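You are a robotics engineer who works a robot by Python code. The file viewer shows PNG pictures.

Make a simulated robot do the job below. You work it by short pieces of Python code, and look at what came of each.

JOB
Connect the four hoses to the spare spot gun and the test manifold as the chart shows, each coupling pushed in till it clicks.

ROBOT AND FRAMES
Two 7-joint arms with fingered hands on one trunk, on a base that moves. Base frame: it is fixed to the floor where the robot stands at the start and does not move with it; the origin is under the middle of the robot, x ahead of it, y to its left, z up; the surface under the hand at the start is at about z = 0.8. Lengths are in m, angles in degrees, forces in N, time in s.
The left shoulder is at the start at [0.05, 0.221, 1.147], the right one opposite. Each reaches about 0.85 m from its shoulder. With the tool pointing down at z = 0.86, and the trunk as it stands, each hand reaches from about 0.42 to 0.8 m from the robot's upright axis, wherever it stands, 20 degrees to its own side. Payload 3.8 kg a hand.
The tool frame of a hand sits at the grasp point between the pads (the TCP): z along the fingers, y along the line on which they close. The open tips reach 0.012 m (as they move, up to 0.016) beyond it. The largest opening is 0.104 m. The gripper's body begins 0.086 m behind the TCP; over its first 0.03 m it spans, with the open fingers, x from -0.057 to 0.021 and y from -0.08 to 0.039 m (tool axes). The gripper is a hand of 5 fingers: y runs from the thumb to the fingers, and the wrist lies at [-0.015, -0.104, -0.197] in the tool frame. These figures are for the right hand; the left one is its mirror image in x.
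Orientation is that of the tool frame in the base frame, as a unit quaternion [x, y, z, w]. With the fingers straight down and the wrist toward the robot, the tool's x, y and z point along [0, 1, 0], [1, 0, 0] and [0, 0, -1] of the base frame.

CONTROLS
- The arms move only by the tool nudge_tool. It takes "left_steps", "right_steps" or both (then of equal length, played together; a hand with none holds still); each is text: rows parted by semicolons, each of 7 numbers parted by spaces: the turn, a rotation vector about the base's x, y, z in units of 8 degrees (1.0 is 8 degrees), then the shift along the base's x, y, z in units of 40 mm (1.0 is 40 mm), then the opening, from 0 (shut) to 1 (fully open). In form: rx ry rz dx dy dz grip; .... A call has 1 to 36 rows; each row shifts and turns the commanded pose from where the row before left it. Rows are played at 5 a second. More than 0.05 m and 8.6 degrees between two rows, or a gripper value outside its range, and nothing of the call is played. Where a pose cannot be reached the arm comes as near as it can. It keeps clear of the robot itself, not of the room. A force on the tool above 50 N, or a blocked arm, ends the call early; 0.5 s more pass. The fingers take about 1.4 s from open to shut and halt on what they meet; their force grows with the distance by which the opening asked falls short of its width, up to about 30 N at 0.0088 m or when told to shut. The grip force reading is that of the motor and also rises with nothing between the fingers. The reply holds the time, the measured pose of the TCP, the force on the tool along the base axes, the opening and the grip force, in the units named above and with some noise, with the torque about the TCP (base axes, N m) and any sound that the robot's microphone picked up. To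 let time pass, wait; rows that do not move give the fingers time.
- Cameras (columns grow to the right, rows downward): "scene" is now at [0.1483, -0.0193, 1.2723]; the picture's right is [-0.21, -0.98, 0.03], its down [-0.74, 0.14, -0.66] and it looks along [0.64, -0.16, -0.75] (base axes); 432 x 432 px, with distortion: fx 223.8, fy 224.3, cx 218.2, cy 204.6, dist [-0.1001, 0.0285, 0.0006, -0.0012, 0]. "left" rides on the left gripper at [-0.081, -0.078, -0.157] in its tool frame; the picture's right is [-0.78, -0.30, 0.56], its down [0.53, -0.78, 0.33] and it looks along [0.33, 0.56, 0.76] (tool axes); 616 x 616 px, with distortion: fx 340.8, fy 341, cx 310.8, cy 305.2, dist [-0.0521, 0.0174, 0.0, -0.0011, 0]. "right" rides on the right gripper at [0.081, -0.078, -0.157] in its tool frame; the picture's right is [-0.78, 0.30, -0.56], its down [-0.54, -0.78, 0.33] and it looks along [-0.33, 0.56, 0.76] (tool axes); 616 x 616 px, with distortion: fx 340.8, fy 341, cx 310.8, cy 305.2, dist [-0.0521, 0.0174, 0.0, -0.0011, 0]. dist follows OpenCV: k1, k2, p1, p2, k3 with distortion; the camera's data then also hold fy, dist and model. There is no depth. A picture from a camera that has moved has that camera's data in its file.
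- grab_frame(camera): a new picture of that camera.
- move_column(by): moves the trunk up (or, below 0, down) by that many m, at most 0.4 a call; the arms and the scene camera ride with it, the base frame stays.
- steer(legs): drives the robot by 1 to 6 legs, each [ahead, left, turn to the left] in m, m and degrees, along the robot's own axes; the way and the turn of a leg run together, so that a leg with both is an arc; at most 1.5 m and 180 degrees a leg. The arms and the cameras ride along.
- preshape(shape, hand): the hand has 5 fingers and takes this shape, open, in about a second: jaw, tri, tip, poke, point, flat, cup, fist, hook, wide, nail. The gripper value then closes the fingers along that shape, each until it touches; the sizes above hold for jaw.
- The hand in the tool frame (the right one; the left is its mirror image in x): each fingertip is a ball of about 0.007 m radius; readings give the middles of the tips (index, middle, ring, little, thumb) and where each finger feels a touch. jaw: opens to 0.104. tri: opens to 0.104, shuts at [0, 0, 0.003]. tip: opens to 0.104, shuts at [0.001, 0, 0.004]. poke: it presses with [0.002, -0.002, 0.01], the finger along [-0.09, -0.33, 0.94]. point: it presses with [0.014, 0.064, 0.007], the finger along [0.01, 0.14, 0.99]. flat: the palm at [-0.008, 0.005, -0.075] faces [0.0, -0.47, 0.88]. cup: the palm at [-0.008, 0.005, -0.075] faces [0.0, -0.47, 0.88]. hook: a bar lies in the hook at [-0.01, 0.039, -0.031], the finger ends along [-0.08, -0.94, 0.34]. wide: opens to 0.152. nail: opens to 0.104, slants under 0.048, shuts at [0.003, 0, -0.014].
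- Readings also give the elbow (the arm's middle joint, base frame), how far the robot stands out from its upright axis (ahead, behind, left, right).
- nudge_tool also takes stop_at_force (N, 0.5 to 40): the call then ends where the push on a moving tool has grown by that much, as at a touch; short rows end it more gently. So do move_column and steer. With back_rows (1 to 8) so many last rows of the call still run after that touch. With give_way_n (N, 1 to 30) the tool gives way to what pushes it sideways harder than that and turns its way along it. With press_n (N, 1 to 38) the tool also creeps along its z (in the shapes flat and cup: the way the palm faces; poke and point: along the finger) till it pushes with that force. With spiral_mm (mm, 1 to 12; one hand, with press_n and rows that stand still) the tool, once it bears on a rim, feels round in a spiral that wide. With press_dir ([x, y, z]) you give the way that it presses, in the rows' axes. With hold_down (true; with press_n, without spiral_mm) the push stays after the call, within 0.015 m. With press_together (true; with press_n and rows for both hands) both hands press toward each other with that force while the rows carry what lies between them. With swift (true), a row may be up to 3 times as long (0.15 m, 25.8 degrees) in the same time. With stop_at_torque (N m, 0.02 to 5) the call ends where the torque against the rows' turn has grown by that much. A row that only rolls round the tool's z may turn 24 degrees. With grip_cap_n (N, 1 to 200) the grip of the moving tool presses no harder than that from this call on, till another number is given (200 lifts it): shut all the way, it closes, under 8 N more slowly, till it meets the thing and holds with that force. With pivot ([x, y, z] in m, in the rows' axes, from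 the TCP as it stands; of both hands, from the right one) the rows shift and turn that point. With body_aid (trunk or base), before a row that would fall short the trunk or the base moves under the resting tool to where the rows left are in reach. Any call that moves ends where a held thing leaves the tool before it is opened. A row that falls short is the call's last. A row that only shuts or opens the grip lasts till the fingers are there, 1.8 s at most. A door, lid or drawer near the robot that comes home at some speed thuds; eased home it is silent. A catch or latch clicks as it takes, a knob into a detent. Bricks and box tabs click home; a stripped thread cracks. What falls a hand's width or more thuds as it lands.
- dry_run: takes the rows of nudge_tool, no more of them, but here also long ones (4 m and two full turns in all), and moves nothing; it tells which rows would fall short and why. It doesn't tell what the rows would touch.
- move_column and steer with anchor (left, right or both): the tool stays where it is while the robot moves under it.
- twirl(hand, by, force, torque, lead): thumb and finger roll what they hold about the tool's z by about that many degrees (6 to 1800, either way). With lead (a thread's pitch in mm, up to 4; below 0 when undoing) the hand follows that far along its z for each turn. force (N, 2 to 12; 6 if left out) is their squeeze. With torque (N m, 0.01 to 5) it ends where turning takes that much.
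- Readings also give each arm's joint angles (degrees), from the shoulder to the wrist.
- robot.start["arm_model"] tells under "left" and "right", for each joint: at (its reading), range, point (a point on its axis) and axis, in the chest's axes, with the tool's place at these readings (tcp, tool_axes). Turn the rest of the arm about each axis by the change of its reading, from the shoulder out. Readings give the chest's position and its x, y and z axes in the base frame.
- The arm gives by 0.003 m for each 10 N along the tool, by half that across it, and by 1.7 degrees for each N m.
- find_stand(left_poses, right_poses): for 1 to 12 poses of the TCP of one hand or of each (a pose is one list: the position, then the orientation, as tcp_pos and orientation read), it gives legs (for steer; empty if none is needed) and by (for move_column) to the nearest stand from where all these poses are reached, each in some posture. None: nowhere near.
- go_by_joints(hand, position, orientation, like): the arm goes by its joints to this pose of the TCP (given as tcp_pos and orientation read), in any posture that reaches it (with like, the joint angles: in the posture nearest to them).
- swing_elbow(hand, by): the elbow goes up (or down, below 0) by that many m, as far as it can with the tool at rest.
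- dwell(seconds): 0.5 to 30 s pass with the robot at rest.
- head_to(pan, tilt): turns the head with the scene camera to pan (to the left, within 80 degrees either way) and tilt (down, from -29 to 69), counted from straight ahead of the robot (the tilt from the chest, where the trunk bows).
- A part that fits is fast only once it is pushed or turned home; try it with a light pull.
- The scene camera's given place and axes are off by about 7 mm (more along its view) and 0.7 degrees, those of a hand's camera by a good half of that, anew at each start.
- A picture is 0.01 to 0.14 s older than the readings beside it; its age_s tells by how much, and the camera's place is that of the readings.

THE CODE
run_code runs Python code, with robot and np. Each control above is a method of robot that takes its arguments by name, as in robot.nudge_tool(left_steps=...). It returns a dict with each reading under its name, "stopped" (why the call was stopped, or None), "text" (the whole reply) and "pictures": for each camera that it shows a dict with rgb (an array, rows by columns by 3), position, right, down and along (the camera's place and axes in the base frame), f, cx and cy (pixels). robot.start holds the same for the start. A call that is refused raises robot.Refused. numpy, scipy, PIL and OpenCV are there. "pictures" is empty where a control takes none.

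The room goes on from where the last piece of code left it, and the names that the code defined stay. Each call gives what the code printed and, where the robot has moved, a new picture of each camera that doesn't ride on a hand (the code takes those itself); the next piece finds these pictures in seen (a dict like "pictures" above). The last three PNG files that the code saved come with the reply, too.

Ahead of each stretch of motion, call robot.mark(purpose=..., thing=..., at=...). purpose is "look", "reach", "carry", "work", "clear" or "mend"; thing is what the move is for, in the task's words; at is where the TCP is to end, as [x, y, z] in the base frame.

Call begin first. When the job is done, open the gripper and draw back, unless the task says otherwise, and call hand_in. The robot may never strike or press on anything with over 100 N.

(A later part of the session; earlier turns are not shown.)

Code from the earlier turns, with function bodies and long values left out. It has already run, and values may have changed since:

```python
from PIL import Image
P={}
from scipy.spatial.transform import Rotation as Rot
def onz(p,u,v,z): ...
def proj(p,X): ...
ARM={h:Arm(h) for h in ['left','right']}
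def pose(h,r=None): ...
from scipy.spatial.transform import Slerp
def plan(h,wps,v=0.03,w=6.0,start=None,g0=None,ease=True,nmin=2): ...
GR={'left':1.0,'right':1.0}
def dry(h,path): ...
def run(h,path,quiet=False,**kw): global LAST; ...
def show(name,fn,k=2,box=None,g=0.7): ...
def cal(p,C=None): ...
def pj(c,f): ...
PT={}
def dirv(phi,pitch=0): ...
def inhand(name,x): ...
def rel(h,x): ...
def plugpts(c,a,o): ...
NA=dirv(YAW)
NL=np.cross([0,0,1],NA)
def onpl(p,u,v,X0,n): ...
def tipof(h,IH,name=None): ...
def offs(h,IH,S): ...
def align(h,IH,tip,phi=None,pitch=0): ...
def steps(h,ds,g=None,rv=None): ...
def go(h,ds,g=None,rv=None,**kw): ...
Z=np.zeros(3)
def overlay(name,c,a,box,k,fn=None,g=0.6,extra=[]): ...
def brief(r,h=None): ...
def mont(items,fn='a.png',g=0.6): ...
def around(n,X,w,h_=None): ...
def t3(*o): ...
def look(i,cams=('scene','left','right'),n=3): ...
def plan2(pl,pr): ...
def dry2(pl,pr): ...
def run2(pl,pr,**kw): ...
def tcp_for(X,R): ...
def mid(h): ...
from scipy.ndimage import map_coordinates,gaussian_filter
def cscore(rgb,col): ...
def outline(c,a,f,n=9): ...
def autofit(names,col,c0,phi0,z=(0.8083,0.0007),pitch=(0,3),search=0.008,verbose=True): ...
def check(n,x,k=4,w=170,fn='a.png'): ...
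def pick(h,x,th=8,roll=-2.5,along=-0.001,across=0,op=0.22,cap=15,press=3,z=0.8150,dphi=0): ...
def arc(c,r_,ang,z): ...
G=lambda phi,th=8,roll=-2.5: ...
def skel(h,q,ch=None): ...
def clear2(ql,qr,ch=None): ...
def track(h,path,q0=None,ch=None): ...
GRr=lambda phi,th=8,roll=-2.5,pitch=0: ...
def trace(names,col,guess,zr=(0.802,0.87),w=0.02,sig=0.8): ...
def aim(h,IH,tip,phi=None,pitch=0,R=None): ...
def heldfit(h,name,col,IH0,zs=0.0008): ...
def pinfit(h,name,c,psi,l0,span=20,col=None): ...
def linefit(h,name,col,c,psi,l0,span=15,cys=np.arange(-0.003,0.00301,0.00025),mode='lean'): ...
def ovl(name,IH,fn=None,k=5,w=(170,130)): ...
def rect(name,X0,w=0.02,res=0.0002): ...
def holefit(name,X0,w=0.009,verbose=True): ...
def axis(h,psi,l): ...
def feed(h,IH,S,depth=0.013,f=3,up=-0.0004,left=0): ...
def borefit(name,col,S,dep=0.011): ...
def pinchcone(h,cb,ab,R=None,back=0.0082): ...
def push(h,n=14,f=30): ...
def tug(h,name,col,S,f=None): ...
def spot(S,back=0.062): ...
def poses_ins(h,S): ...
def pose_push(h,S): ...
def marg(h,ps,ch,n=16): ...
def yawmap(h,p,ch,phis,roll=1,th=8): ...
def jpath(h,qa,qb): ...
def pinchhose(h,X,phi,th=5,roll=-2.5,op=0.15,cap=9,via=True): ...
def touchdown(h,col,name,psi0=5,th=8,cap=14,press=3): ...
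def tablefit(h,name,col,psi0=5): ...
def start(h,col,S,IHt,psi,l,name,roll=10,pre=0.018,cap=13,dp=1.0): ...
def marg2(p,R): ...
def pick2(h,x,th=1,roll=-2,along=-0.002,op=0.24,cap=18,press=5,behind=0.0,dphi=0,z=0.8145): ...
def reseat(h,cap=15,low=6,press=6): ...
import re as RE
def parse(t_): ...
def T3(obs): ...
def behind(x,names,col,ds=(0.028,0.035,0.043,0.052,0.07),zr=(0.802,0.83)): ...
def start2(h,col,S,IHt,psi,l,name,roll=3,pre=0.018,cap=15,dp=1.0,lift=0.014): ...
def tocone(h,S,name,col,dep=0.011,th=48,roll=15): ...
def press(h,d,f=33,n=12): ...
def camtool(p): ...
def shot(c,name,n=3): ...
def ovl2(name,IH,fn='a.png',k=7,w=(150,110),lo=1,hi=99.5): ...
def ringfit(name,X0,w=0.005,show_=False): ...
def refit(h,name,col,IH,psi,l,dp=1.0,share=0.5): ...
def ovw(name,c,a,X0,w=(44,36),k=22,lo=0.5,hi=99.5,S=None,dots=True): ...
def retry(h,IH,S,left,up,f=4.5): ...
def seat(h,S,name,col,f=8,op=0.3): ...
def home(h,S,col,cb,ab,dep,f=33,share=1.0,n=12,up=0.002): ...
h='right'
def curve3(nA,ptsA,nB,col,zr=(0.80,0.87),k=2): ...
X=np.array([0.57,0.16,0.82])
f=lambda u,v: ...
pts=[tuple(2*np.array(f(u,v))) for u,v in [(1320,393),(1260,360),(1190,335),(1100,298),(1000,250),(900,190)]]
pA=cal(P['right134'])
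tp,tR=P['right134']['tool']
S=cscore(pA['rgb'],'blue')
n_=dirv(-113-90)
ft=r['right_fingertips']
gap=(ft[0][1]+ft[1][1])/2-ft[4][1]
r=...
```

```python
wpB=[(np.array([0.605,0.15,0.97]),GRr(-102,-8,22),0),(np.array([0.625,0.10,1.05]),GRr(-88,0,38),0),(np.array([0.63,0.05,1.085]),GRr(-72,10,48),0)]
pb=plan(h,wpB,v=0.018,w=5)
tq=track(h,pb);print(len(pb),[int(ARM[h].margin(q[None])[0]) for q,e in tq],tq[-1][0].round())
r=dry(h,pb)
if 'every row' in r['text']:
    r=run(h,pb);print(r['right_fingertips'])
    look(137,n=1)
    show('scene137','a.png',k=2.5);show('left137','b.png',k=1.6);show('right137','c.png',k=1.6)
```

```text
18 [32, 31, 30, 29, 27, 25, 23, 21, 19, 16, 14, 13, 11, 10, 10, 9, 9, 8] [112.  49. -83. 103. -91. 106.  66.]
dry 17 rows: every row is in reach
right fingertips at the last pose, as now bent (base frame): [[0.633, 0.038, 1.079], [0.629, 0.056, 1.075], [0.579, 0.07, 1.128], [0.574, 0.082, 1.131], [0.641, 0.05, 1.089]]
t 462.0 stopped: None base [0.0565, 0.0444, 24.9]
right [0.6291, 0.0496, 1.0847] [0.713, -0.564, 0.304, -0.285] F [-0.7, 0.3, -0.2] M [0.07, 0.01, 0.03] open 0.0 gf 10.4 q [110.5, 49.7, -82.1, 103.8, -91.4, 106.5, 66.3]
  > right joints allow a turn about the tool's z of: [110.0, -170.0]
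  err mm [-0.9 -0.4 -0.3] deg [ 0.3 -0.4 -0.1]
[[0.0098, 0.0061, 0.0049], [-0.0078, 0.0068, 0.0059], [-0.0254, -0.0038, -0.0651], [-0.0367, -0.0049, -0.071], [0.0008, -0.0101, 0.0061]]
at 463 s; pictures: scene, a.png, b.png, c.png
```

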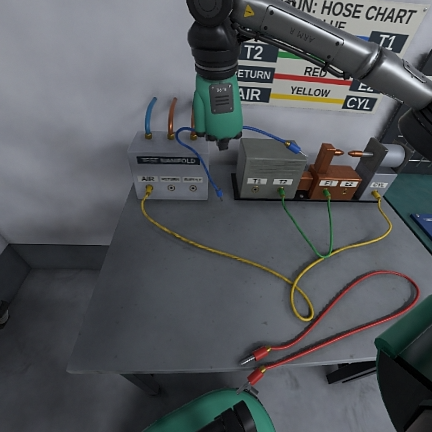

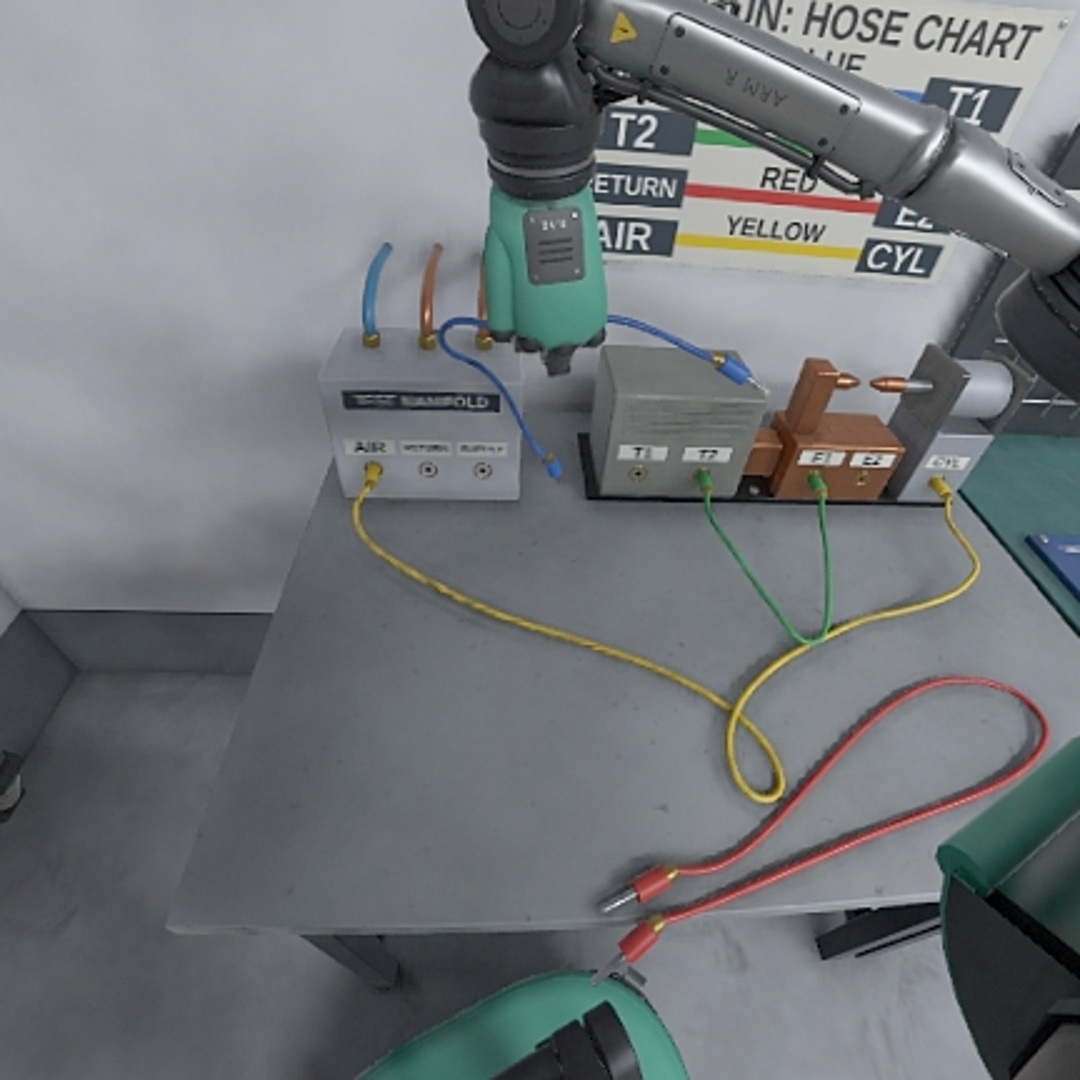

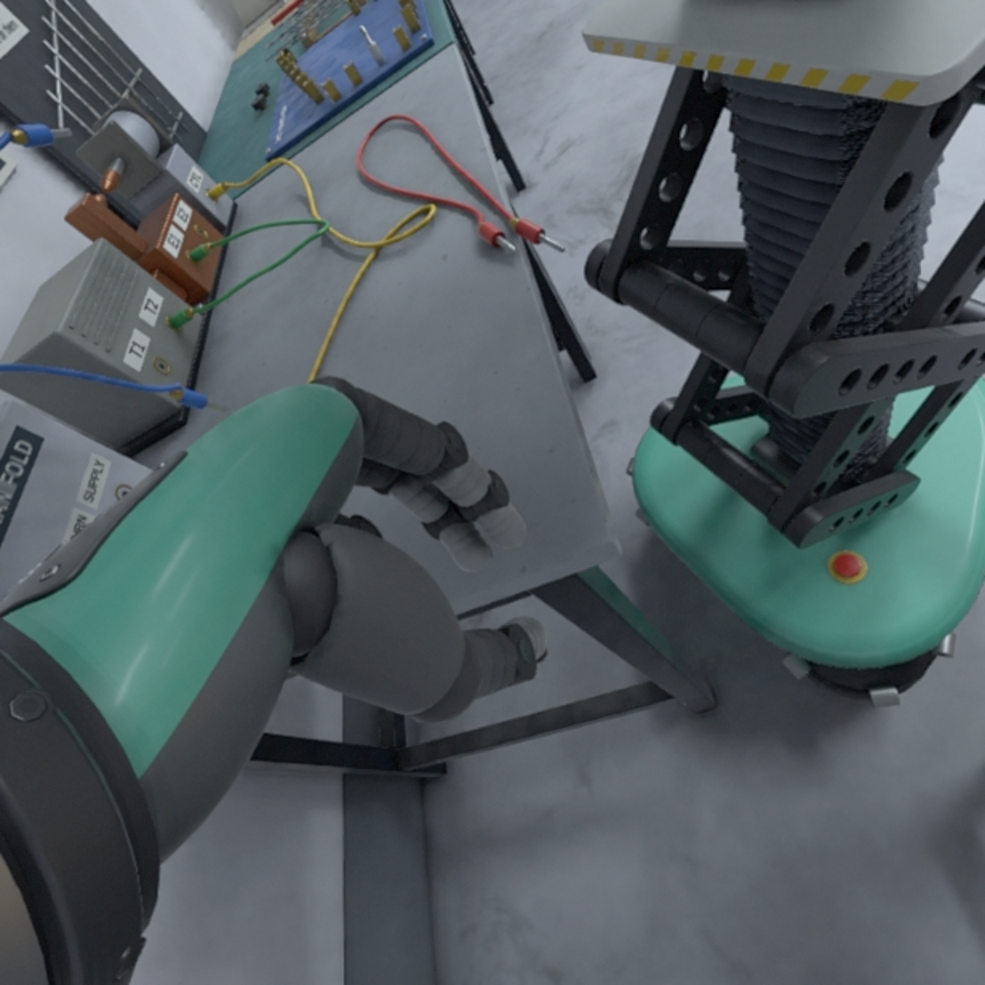

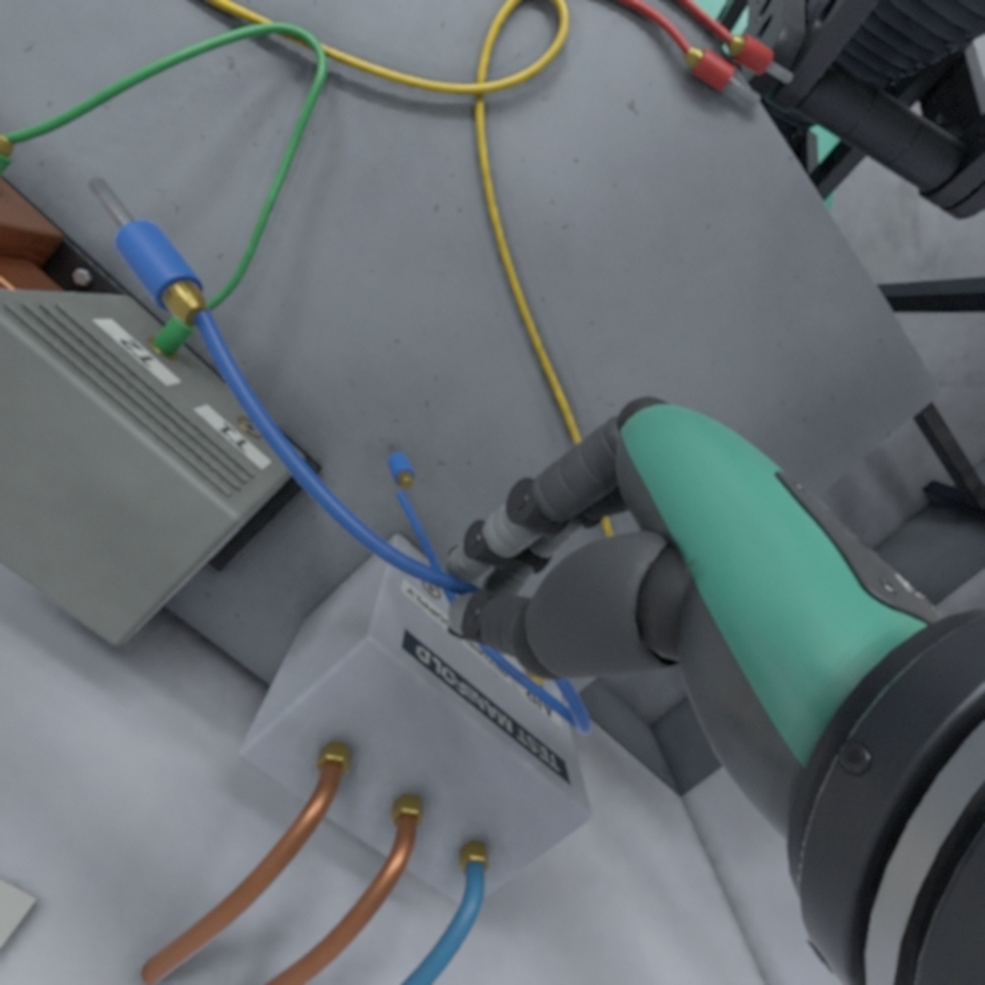

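```python
print('b1',T3([('scene137',736,372,2.5),('left137',37,135,1.6),('right137',157,262,1.6)]))
print('b2',T3([('scene137',554,469,2.5),('left137',195,399,1.6),('right137',401,466,1.6)]))
wpC=[(np.array([0.585,0.01,1.065]),GRr(-42,18,38),0),(np.array([0.545,-0.02,1.02]),GRr(-12,16,26),0),(np.array([0.50,-0.038,0.935]),GRr(-4,6,18),0),(np.array([0.472,-0.046,0.86]),GRr(-3,2,12),0)]
pc_=plan(h,wpC,v=0.022,w=5)
tq=track(h,pc_);print(len(pc_),[int(ARM[h].margin(q[None])[0]) for q,e in tq],max(e for q,e in tq),tq[-1][0].round())
for q,e in tq[::4]: print(q.round())
r=dry(h,pc_)
```

```text
b1 (array([ 0.6326, -0.109 ,  1.0577]), array([5.1, 4.4, 4.2]))
b2 (array([0.6797, 0.0261, 0.8642]), array([29.3, 26.8,  4.2]))
26 [8, 8, 7, 7, 6, 5, 5, 4, 3, 3, 2, 2, 2, 2, 2, 2, 3, 4, 5, 6, 6, 7, 7, 8, 8, 9] 6.358023635416459e-11 [  92.   66.  -99.  131. -101.  106.    5.]
[110.  50. -82. 104. -92. 106.  66.]
[111.  53. -82. 109. -90. 109.  58.]
[110.  58. -83. 115. -88. 111.  45.]
[109.  64. -84. 123. -88. 113.  25.]
[105.  69. -87. 130. -91. 111.   8.]
[ 98.  69. -94. 133. -96. 108.   4.]
[  93.   67.  -98.  132. -100.  106.    5.]
dry 25 rows: every row is in reach
right fingertips at the last pose, as now bent (base frame): [[0.484, -0.052, 0.855], [0.466, -0.051, 0.853], [0.446, -0.054, 0.925], [0.434, -0.053, 0.93], [0.476, -0.035, 0.858]]
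at 467 s; pictures: scene
```

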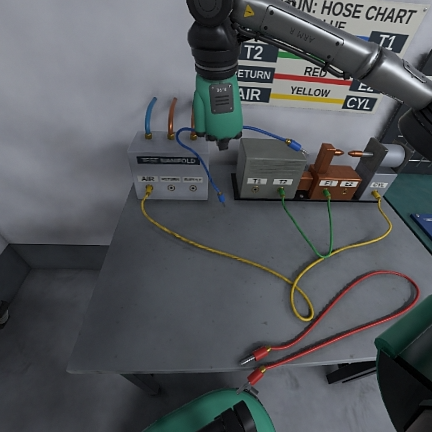

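```python
r=run(h,pc_);print(r['right_fingertips'])
look(138,n=1)
show('scene138','a.png',k=2.5);show('left138','b.png',k=1.6);show('right138','c.png',k=1.6)
```

```text
t 475.7 stopped: None base [0.0565, 0.0444, 24.9]
right [0.4749, -0.0464, 0.8597] [0.994, -0.028, 0.02, -0.104] F [-0.5, 0.6, 0.7] M [0.01, 0.02, -0.01] open 0.0 gf 10.1 q [94.5, 65.8, -102.1, 131.1, -100.8, 104.7, 5.1]
  > right joints allow a turn about the tool's z of: [200.0, -30.0]
  err mm [ 2.9 -0.4 -0.3] deg [-0.  0. -0.]
[[0.0098, 0.0061, 0.0049], [-0.0078, 0.0068, 0.0059], [-0.0254, -0.0038, -0.0651], [-0.0367, -0.0049, -0.071], [0.0016, -0.0101, 0.0048]]
at 476 s; pictures: scene, a.png, b.png, c.png
```

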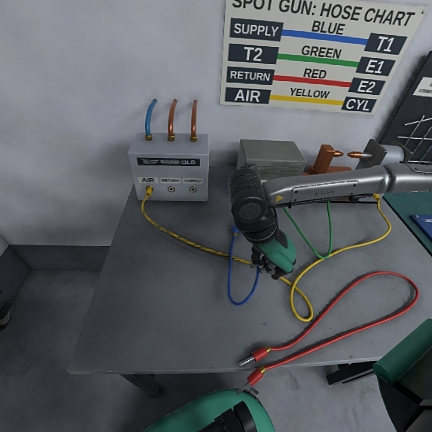

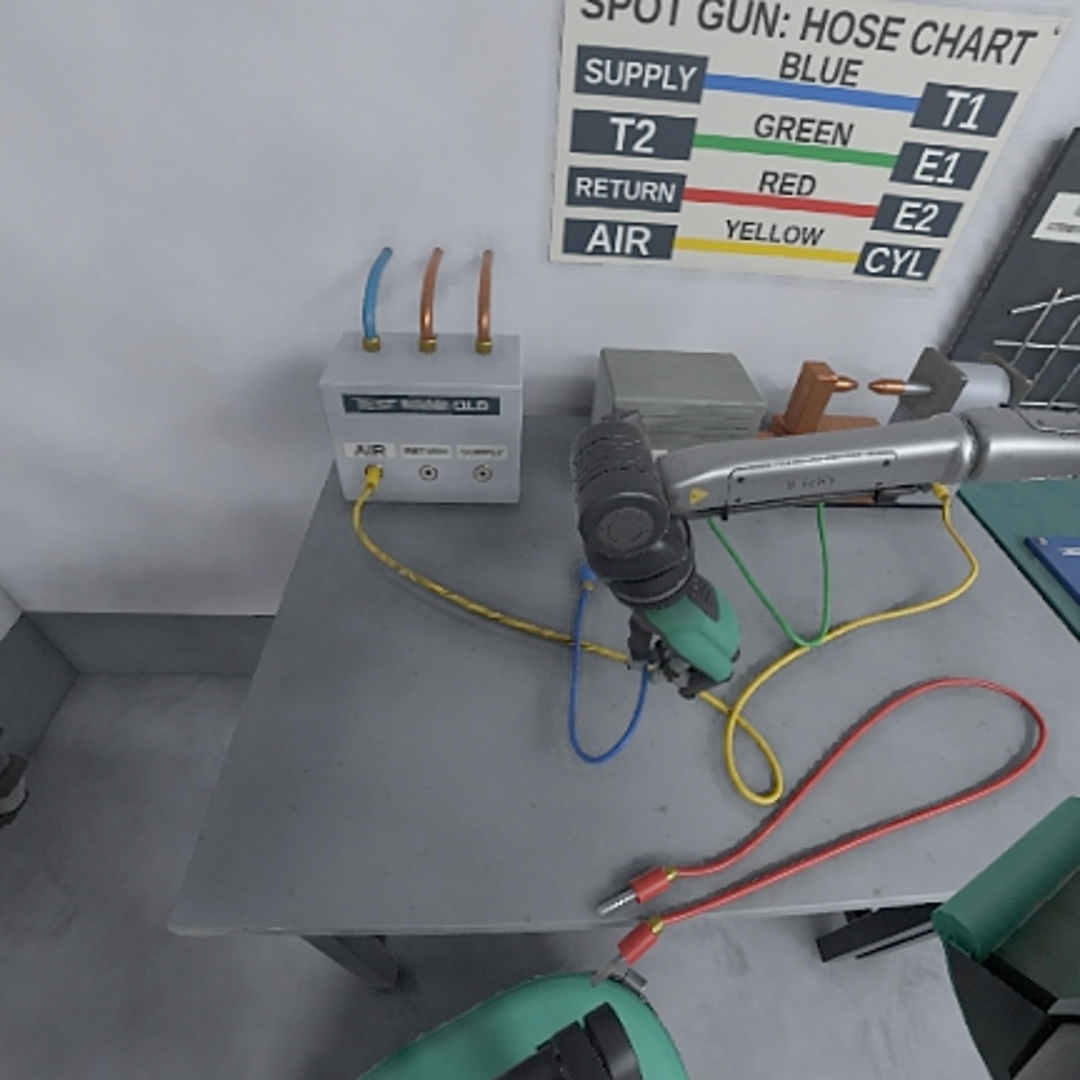

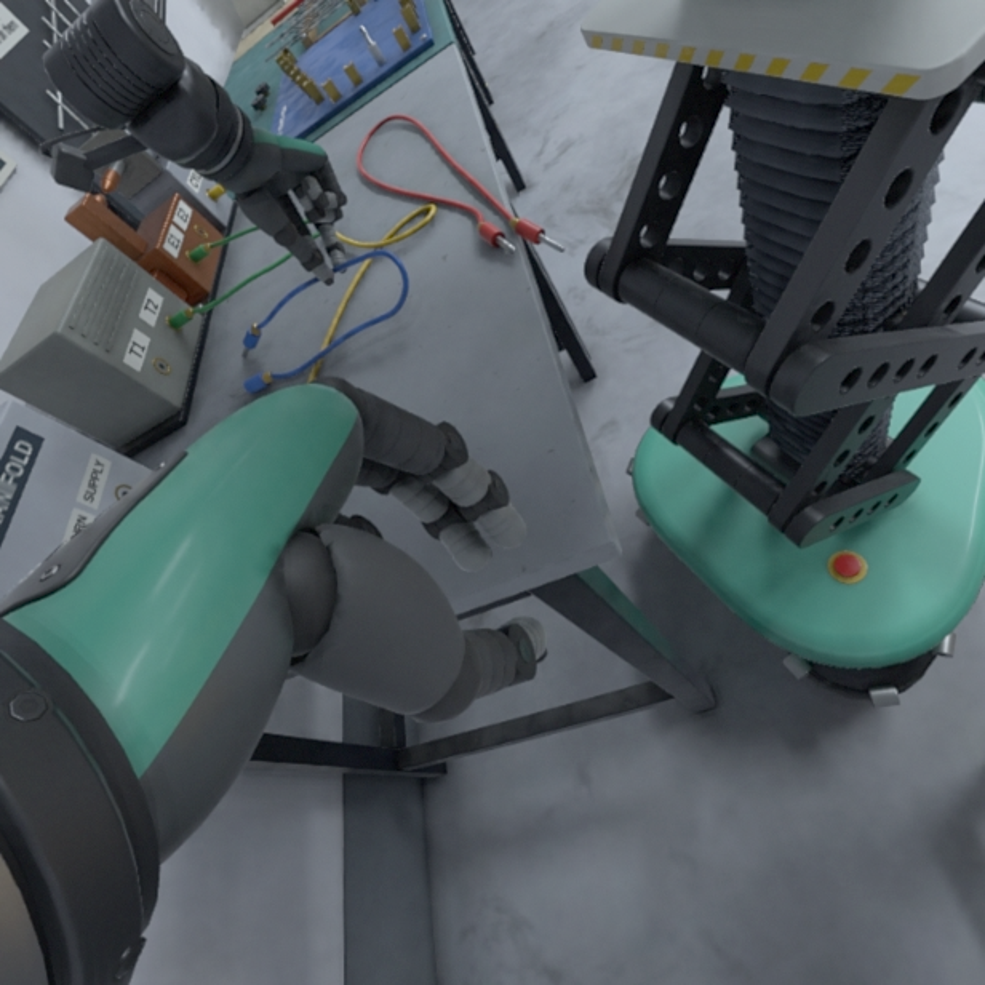

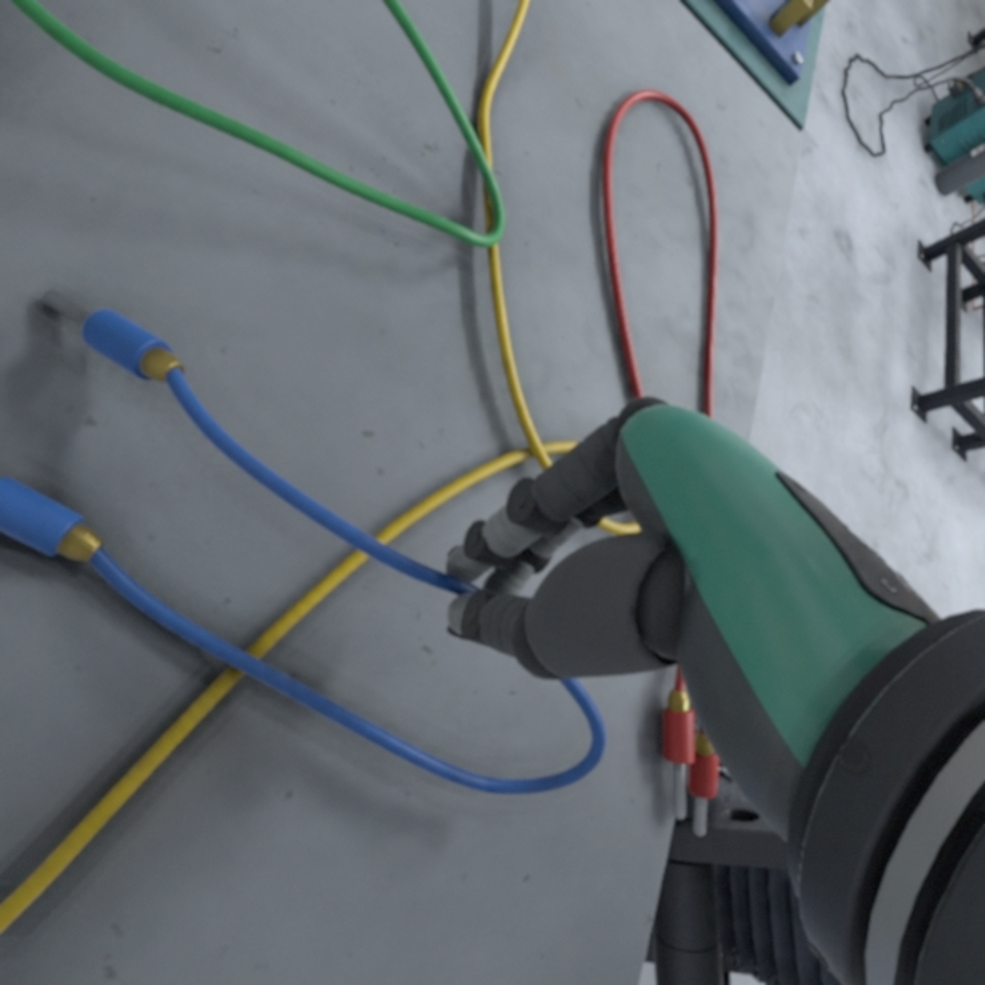

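```python
print('b1',T3([('left138',250,340,1.6),('right138',121,342,1.6)]))
print('b2',T3([('left138',254,384,1.6),('right138',35,517,1.6),('scene138',589,572,2.5)]))
pd_=plan(h,[(np.array([0.462,-0.043,0.819]),GRr(-1,0,4),0)],v=0.014,w=4)
r=run(h,pd_)
robot.mark(purpose='clear',thing='blue hose',at=[0.47,-0.043,0.85])
r=robot.nudge_tool(right_steps=steps(h,[Z],0.2));GR[h]=0.2;brief(r,h)
pa=plan(h,[(np.array([0.472,-0.043,0.846]),GRr(-2,3,8),0.23),(np.array([0.565,-0.062,0.858]),GRr(-4,4,8),0.23)],v=0.02,w=5)
print([int(ARM[h].margin(q[None])[0]) for q,e in track(h,pa)])
robot.mark(purpose='reach',thing='blue hose coupling for T1',at=[0.625,-0.08,0.812])
r=run(h,pa)
look(139)
show('scene139','a.png',k=2.5);show('left139','b.png',k=1.6);show('right139','c.png',k=1.6)
```

```text
b1 (array([ 0.6276, -0.0741,  0.817 ]), array([1.1, 1.1]))
b2 (array([ 0.6204, -0.0085,  0.8064]), array([2.4, 2.7, 1.9]))
t 476.9 stopped: None base [0.0565, 0.0444, 24.9]
right [0.4627, -0.0436, 0.8199] [0.999, -0.008, -0.001, -0.032] F [0.2, -0.7, -0.4] M [0.01, 0.01, -0.01] open 0.0 gf 10.4 q [91.7, 56.1, -107.7, 124.9, -101.8, 106.6, 7.5]
  > right joints allow a turn about the tool's z of: [190.0, -50.0]
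  err mm [ 0.7 -0.6  0.9] deg [-0.3  0.1  0.1]
t 478.2 stopped: None base [0.0565, 0.0444, 24.9]
right [0.4626, -0.0436, 0.8202] [0.999, -0.008, -0.001, -0.033] F [0.6, -0.9, -1.1] M [0.0, 0.01, 0.02] open 0.0227 gf 0.0 q [91.8, 56.2, -107.6, 125.0, -101.8, 106.5, 7.5]
  > left_mean force: [0.3, -0.25, 0.2]
  > right_mean force: [0.18, 0.03, -0.01]
  > right joints allow a turn about the tool's z of: [190.0, -50.0]
[8, 8, 8, 8, 8, 8, 8, 9, 9]
t 480.4 stopped: None base [0.0565, 0.0444, 24.9]
right [0.5657, -0.0598, 0.858] [0.996, -0.038, 0.036, -0.069] F [0.1, 0.2, -0.5] M [0.01, -0.02, -0.01] open 0.024 gf 0.0 q [99.6, 61.3, -105.8, 114.2, -102.3, 105.0, -6.2]
  > right joints allow a turn about the tool's z of: [200.0, -140.0]
  err mm [0.7 2.2 0. ] deg [ 0.1  0.1 -0.1]
at 480 s; pictures: scene, a.png, b.png, c.png
```

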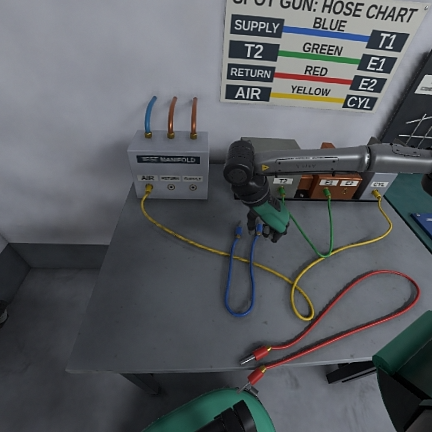

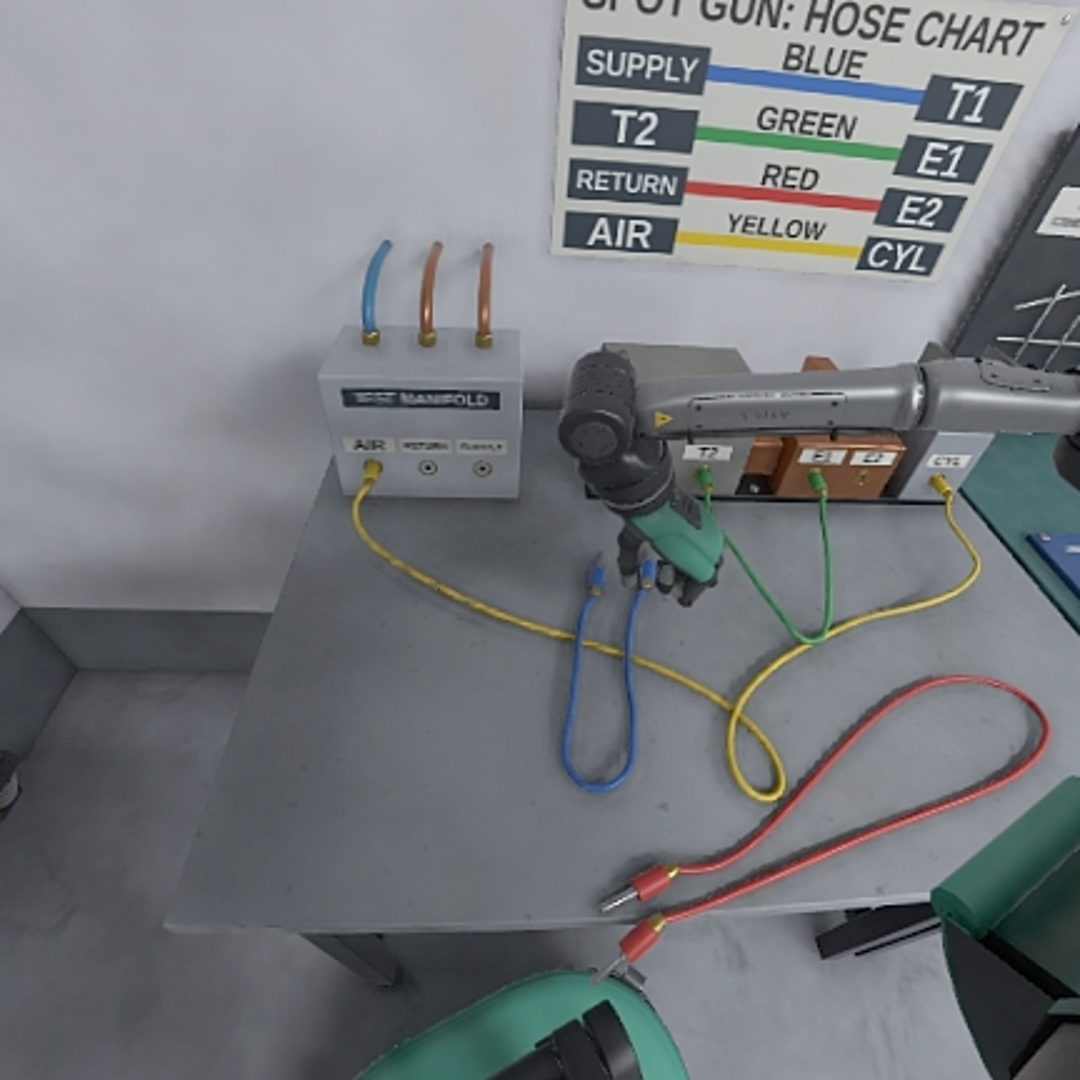

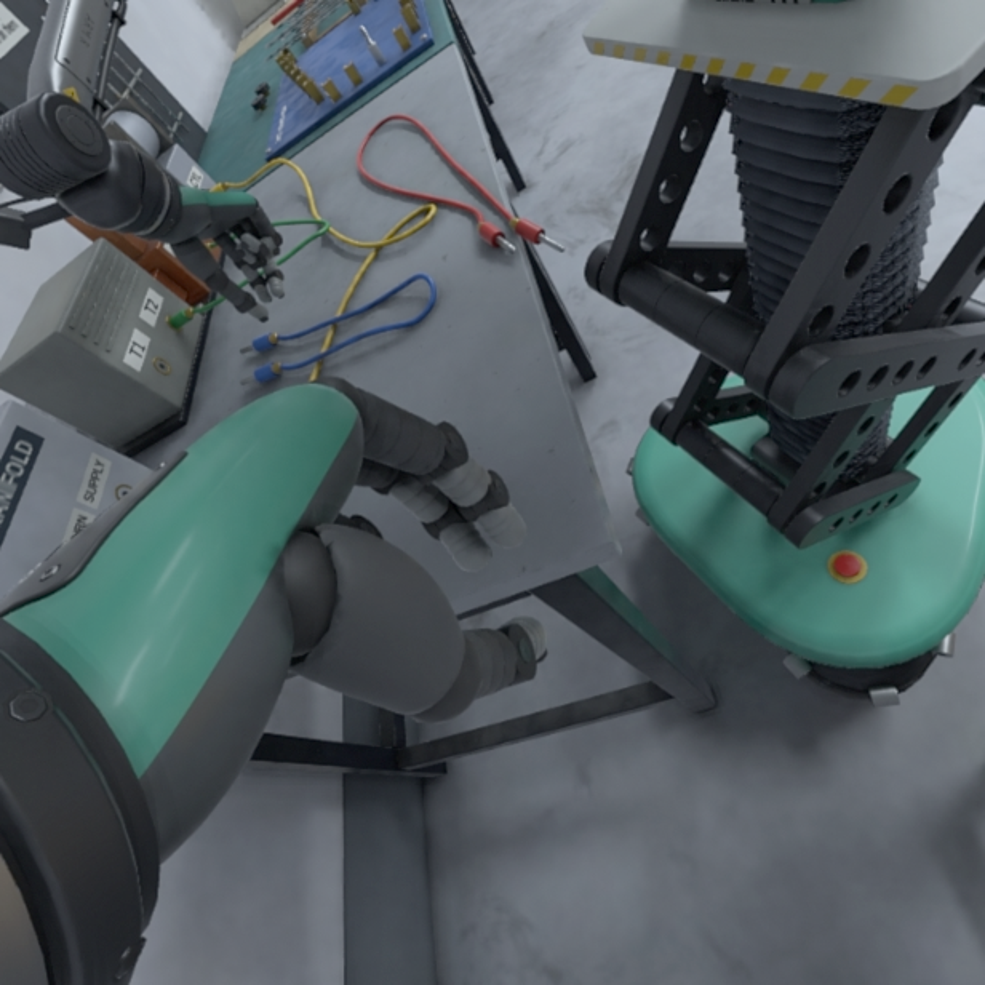

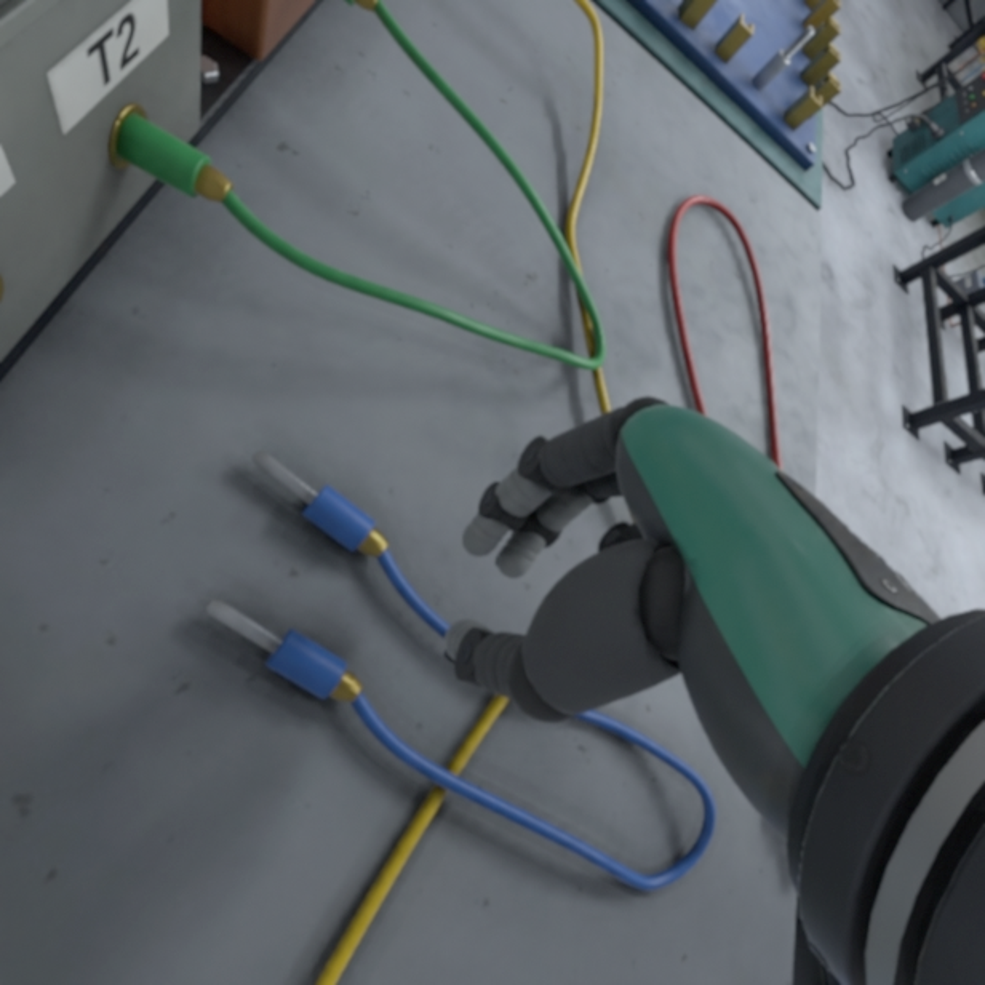

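```python
p=cal(P['right139'])
xb1=autofit(['right139','left139','scene139'],'blue',onz(p,339/1.6,519/1.6,0.8083),-10);xb2=autofit(['right139','left139','scene139'],'blue',onz(p,308/1.6,665/1.6,0.8083),-3)
a_=check('right139',xb1,k=5,w=120);b_=check('right139',xb2,k=5,w=120)
im=Image.new('RGB',(1200,480));im.paste(a_,(0,0));im.paste(b_,(600,0));im.save('a.png')
for S in ('T1','SUPPLY','RETURN','E2'):
    print(S,PT[S]);ims=[]
    for n in P:
        if not(n.startswith('right') or n=='left84') or int(RE.findall(r'\d+',n)[0])<70: continue
        p=cal(P[n]);d=PT[S]-p['position'];L=np.linalg.norm(d);u,v=proj(p,PT[S])[0]
        if d@p['along']>0.5*L and 12<u<604 and 12<v<604 and d@NA/L>0.2 and L<0.46:
            import io,contextlib
            b=io.StringIO()
            with contextlib.redirect_stdout(b): o,I=ringfit(n,PT[S])
            if o[0][3]>0.03 and o[1][3]>0.15: print('  ',n,(d/L).round(2),'L %.2f'%L,'ring',[float(x) for x in o[0][1:]],'hole',[float(x) for x in o[1][1:]])
```

```text
auto [ 0.6176 -0.0739  0.8066] phi -13.3 pitch -1.0 score 57.4
auto [ 0.6049 -0.0161  0.8069] phi -10.0 pitch -3.1 score 59.5
T1 [ 0.7428 -0.073   0.8487]
   left84 [ 0.88 -0.16 -0.44] L 0.39 ring [1.0, -0.2, 0.105] hole [1.2, 0.0, 0.831]
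   right94 [ 0.31 -0.06 -0.95] L 0.14 ring [0.2, 2.8, 0.076] hole [0.0, 3.2, 0.798]
   right95 [ 0.31 -0.06 -0.95] L 0.14 ring [0.8, 2.2, 0.075] hole [0.4, 2.6, 0.797]
   right107 [ 0.51  0.2  -0.84] L 0.45 ring [-0.4, 2.2, 0.035] hole [-0.6, 2.8, 0.403]
   right127 [ 0.51  0.23 -0.83] L 0.23 ring [-1.2, 1.0, 0.104] hole [-1.4, 1.4, 0.95]
   right128 [ 0.42  0.24 -0.88] L 0.22 ring [-0.8, 1.4, 0.092] hole [-1.0, 2.0, 0.731]
   right129 [ 0.43  0.23 -0.87] L 0.22 ring [-0.8, 2.4, 0.096] hole [-0.8, 2.8, 0.817]
SUPPLY [0.7373 0.1164 0.8483]
   left84 [ 0.85  0.31 -0.43] L 0.40 ring [0.6, -0.6, 0.06] hole [0.4, 0.0, 1.204]
   right91 [ 0.22  0.36 -0.91] L 0.23 ring [2.0, -5.0, 0.034] hole [2.0, -5.0, 0.238]
RETURN [0.735  0.1816 0.8484]
   right91 [ 0.19  0.56 -0.8 ] L 0.26 ring [3.2, -5.0, 0.031] hole [3.2, -5.0, 0.209]
E2 [ 0.7528 -0.3726  0.849 ]
   right77 [ 0.5   0.35 -0.79] L 0.24 ring [-2.4, 2.6, 0.058] hole [-2.4, 2.8, 0.695]
   right78 [ 0.5   0.35 -0.79] L 0.23 ring [0.2, 0.2, 0.058] hole [0.0, 0.8, 0.728]
   right79 [ 0.43  0.37 -0.82] L 0.23 ring [-1.6, 3.2, 0.055] hole [-1.6, 3.2, 0.661]
   right80 [ 0.4   0.37 -0.84] L 0.22 ring [-2.0, 5.0, 0.051] hole [-2.0, 5.0, 0.538]
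   right81 [ 0.42  0.37 -0.83] L 0.23 ring [-2.0, 2.4, 0.055] hole [-1.8, 2.4, 0.635]
   right109 [ 0.42 -0.66 -0.62] L 0.30 ring [0.0, -0.8, 0.05] hole [0.2, -1.0, 0.364]
   right112 [ 0.5  -0.38 -0.77] L 0.25 ring [-0.6, 0.4, 0.046] hole [-0.4, 0.4, 0.391]
   right113 [ 0.49 -0.4  -0.77] L 0.24 ring [0.0, 2.0, 0.044] hole [0.2, 2.6, 0.386]
   right114 [ 0.49 -0.4  -0.77] L 0.24 ring [0.0, 2.0, 0.045] hole [0.2, 2.6, 0.385]
   right115 [ 0.42 -0.41 -0.81] L 0.24 ring [-0.6, 2.2, 0.042] hole [-0.6, 1.8, 0.294]
   right116 [ 0.45 -0.41 -0.79] L 0.24 ring [0.6, 3.4, 0.044] hole [0.6, 3.6, 0.319]
at 480 s; pictures: a.png
```

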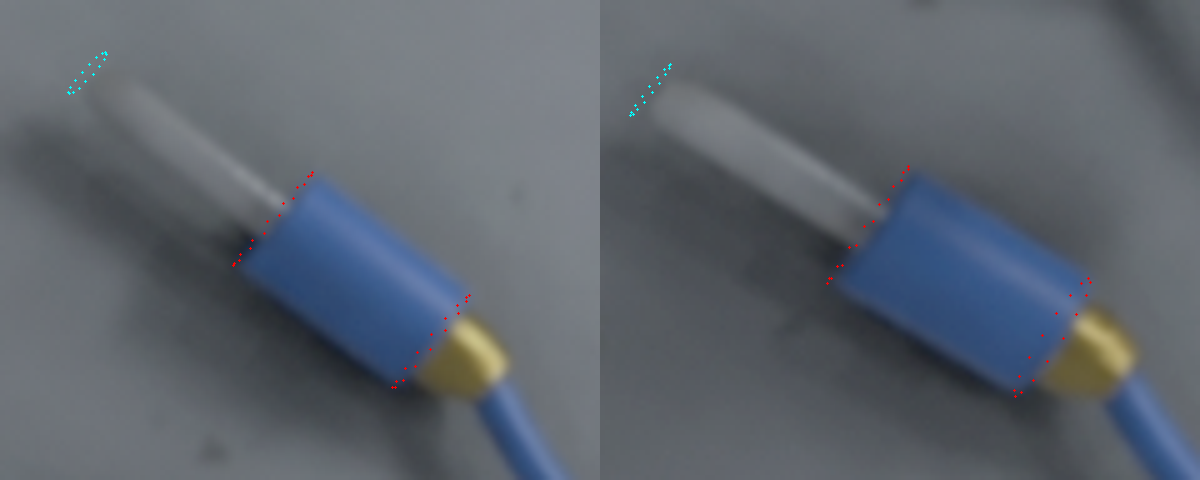

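```python
PT['T1']=np.array([0.7434,-0.0733,0.8496])
xb1=autofit(['right139'],'blue',xb1[:3],xb1[3],z=(0.8083,0.0002),pitch=(0,0.5),search=0.002)
r=pick2('right',xb1,th=1,roll=-2,along=-0.0015,op=0.23,cap=16,press=5)
shot('right','right140',3)
IHt,psi,l=tablefit('right','right140','blue',psi0=-2)
ovl2('right140',IHt);print(r['right_fingertips'],r.get('right_touch'),P['right140']['tool'][0])
```

```text
auto [ 0.6175 -0.0735  0.8083] phi -12.7 pitch -0.0 score 22.2
stop None err [-0.4  1.6  0. ] F [-0.2, -0.5, -0.5]
t 484.3 stopped: None base [0.0565, 0.0445, 24.9]
right [0.6162, -0.0733, 0.812] [0.994, -0.109, 0.01, 0.018] F [0.5, 1.0, 3.2] M [0.06, -0.03, 0.01] open 0.0125 gf 15.8 q [95.6, 48.2, -111.1, 89.4, -99.5, 105.4, -9.8]
  > left_mean force: [0.04, -0.06, 0.12]
  > right_mean force: [0.47, 0.25, 3.36]
  > right_touch: [[0.0079, 0.0095, 0.0045], [-0.0093, 0.0093, 0.0029], -, -, [0.0011, -0.0083, 0.0038]]
  > right joints allow a turn about the tool's z of: [200.0, -150.0]
tips along/across/up [[6.9, -12.8, 0.4], [-10.7, -12.9, 1.0], [-1.3, 11.6, 0.6]]
auto [ 0.6195 -0.076   0.8085] phi -12.2 pitch -0.0 score 15.1
  line right140: centre y 1.0 yaw -0.0 lean 1.5 score 1.17
  centre [3.9 1.  3.7]
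[[0.0081, 0.0126, 0.0039], [-0.0095, 0.0127, 0.0029], [-0.0253, -0.0064, -0.0584], [-0.0357, -0.0085, -0.0659], [0.0, -0.0118, 0.0027]] [[0.0079, 0.0095, 0.0045], [-0.0093, 0.0093, 0.0029], None, None, [0.0011, -0.0083, 0.0038]] [ 0.6158 -0.0741  0.812 ]
at 484 s; pictures: scene, a.png
```

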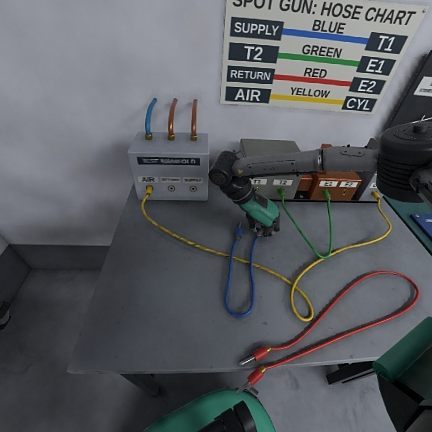

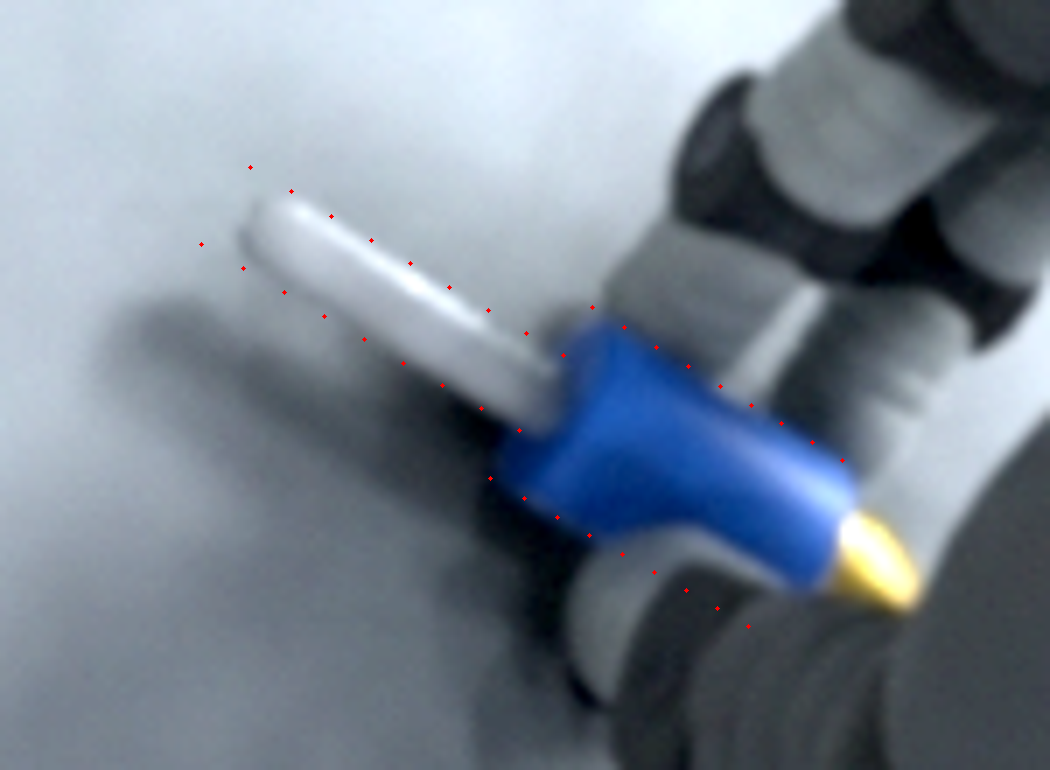

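```python
IHt=(IHt[0]-IHt[1]*0.002,axis('right',psi,l))
def feed(h,IH,S,depth=0.019,f=4,up=0.0,left=0):
    o=np.array([0,0,up])+left*NL
    p,R=aim(h,IH,PT[S]+o-NA*0.006);p0,R0=pose(h);g=GR[h]
    m=(p0+p)/2;m=p+NA*((m-p)@NA)+0.15*((p0-p)-NA*((p0-p)@NA))
    path=[(p0,R0,g),(m,Slerp([0,1],Rot.from_matrix([R0,R]))(0.85).as_matrix(),g),(p,R,g)]+[(p+NA*s_,R,g) for s_ in np.linspace(0,depth+0.006,8)[1:]]
    r=run(h,path,stop_at_force=f);offs(h,IH,S);return r
def report(name,IH,S):
    shot('left','left'+name[5:],2)
    a_=ovl2(name+'a',IH,None,k=4,w=(170,130));b_=ovl2(name+'b',IH,None,k=4,w=(170,130))
    im=Image.new('RGB',(1360,520+580));im.paste(a_,(0,0));im.paste(b_,(680,0))
    tp,tR=pose('right');im.paste(ovw('left'+name[5:],tp+tR@IH[0],tR@IH[1],PT[S]-NA*0.02,S=S,k=16),(0,520));im.save('a.png');offs('right',IH,S)
IH=start2('right','blue','T1',IHt,psi,l,'right141',roll=8,pre=0.033,cap=16,lift=0.016)
if IH is not None: report('right141',IH,'T1')
```

```text
t 486.1 stopped: None base [0.0565, 0.0444, 24.9]
right [0.6653, -0.0764, 0.8522] [0.999, 0.017, 0.0, -0.047] F [0.5, 0.3, -0.7] M [-0.02, -0.02, 0.01] open 0.0129 gf 15.9 q [100.9, 53.2, -109.3, 89.4, -104.2, 100.4, -30.4]
  > right_touch: [[0.0079, 0.0094, 0.0033], [-0.0074, 0.0079, 0.0028], -, -, [0.0, -0.0069, 0.0022]]
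  > right joints allow a turn about the tool's z of: [220.0, -120.0]
  err mm [ 0.1 -0.8 -1.1] deg [-0.4  0.4 -0.1]
[[0.0081, 0.0126, 0.0039], [-0.0077, 0.0127, 0.0038], [-0.0249, -0.0047, -0.0646], [-0.0364, -0.0051, -0.0708], [0.0005, -0.0125, 0.0038]] [[0.0079, 0.0094, 0.0033], [-0.0074, 0.0079, 0.0028], None, None, [0.0, -0.0069, 0.0022]]
  line right141a: centre y 1.2 yaw -0.0 lean 1.0 score 0.89
  -> lean 1.0 yaw -0.0
tip vs socket: along -33.4 left -1.0 up -2.1  yaw -0.0 pitch -0.9
t 489.1 stopped: stopped in row 9 (right hand): the force on the tool changed by as much as was asked; the commanded pose now lies on the row's line, as far along as the tool got base [0.0566, 0.0444, 24.9]
right [0.7097, -0.0738, 0.8535] [0.999, 0.017, 0.011, -0.05] F [-0.7, 0.2, -0.2] M [-0.05, -0.04, -0.02] open 0.0111 gf 16.2 q [99.7, 48.0, -108.4, 77.2, -104.9, 97.9, -36.8]
  > right_touch: [[0.0085, 0.0093, 0.0044], [-0.0078, 0.0093, 0.0039], -, -, [0.0008, -0.0069, 0.0027]]
  > right joints allow a turn about the tool's z of: [80.0, -120.0]
  > stopped in row 9 (right hand): the force on the tool changed by as much as was asked; the commanded pose now lies on the row's line, as far along as the tool got
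  EXTRA {'stopped in row 9 (right hand)': "the force on the tool changed by as much as was asked; the commanded pose now lies on the row's line, as far along as the tool got"}
  err mm [-7.4 -0.4  0.2] deg [ 0.3 -0.4 -0.1]
tip vs socket: along 11.6 left -0.2 up 0.5  yaw -0.1 pitch 0.4
[[0.0087, 0.0133, 0.0041], [-0.0077, 0.0127, 0.0038], [-0.0249, -0.0047, -0.0646], [-0.0364, -0.0051, -0.0708], [0.0005, -0.0125, 0.0038]]
tip vs socket: along 11.4 left -0.5 up 0.3  yaw -0.1 pitch 0.4
at 489 s; pictures: scene, a.png
```

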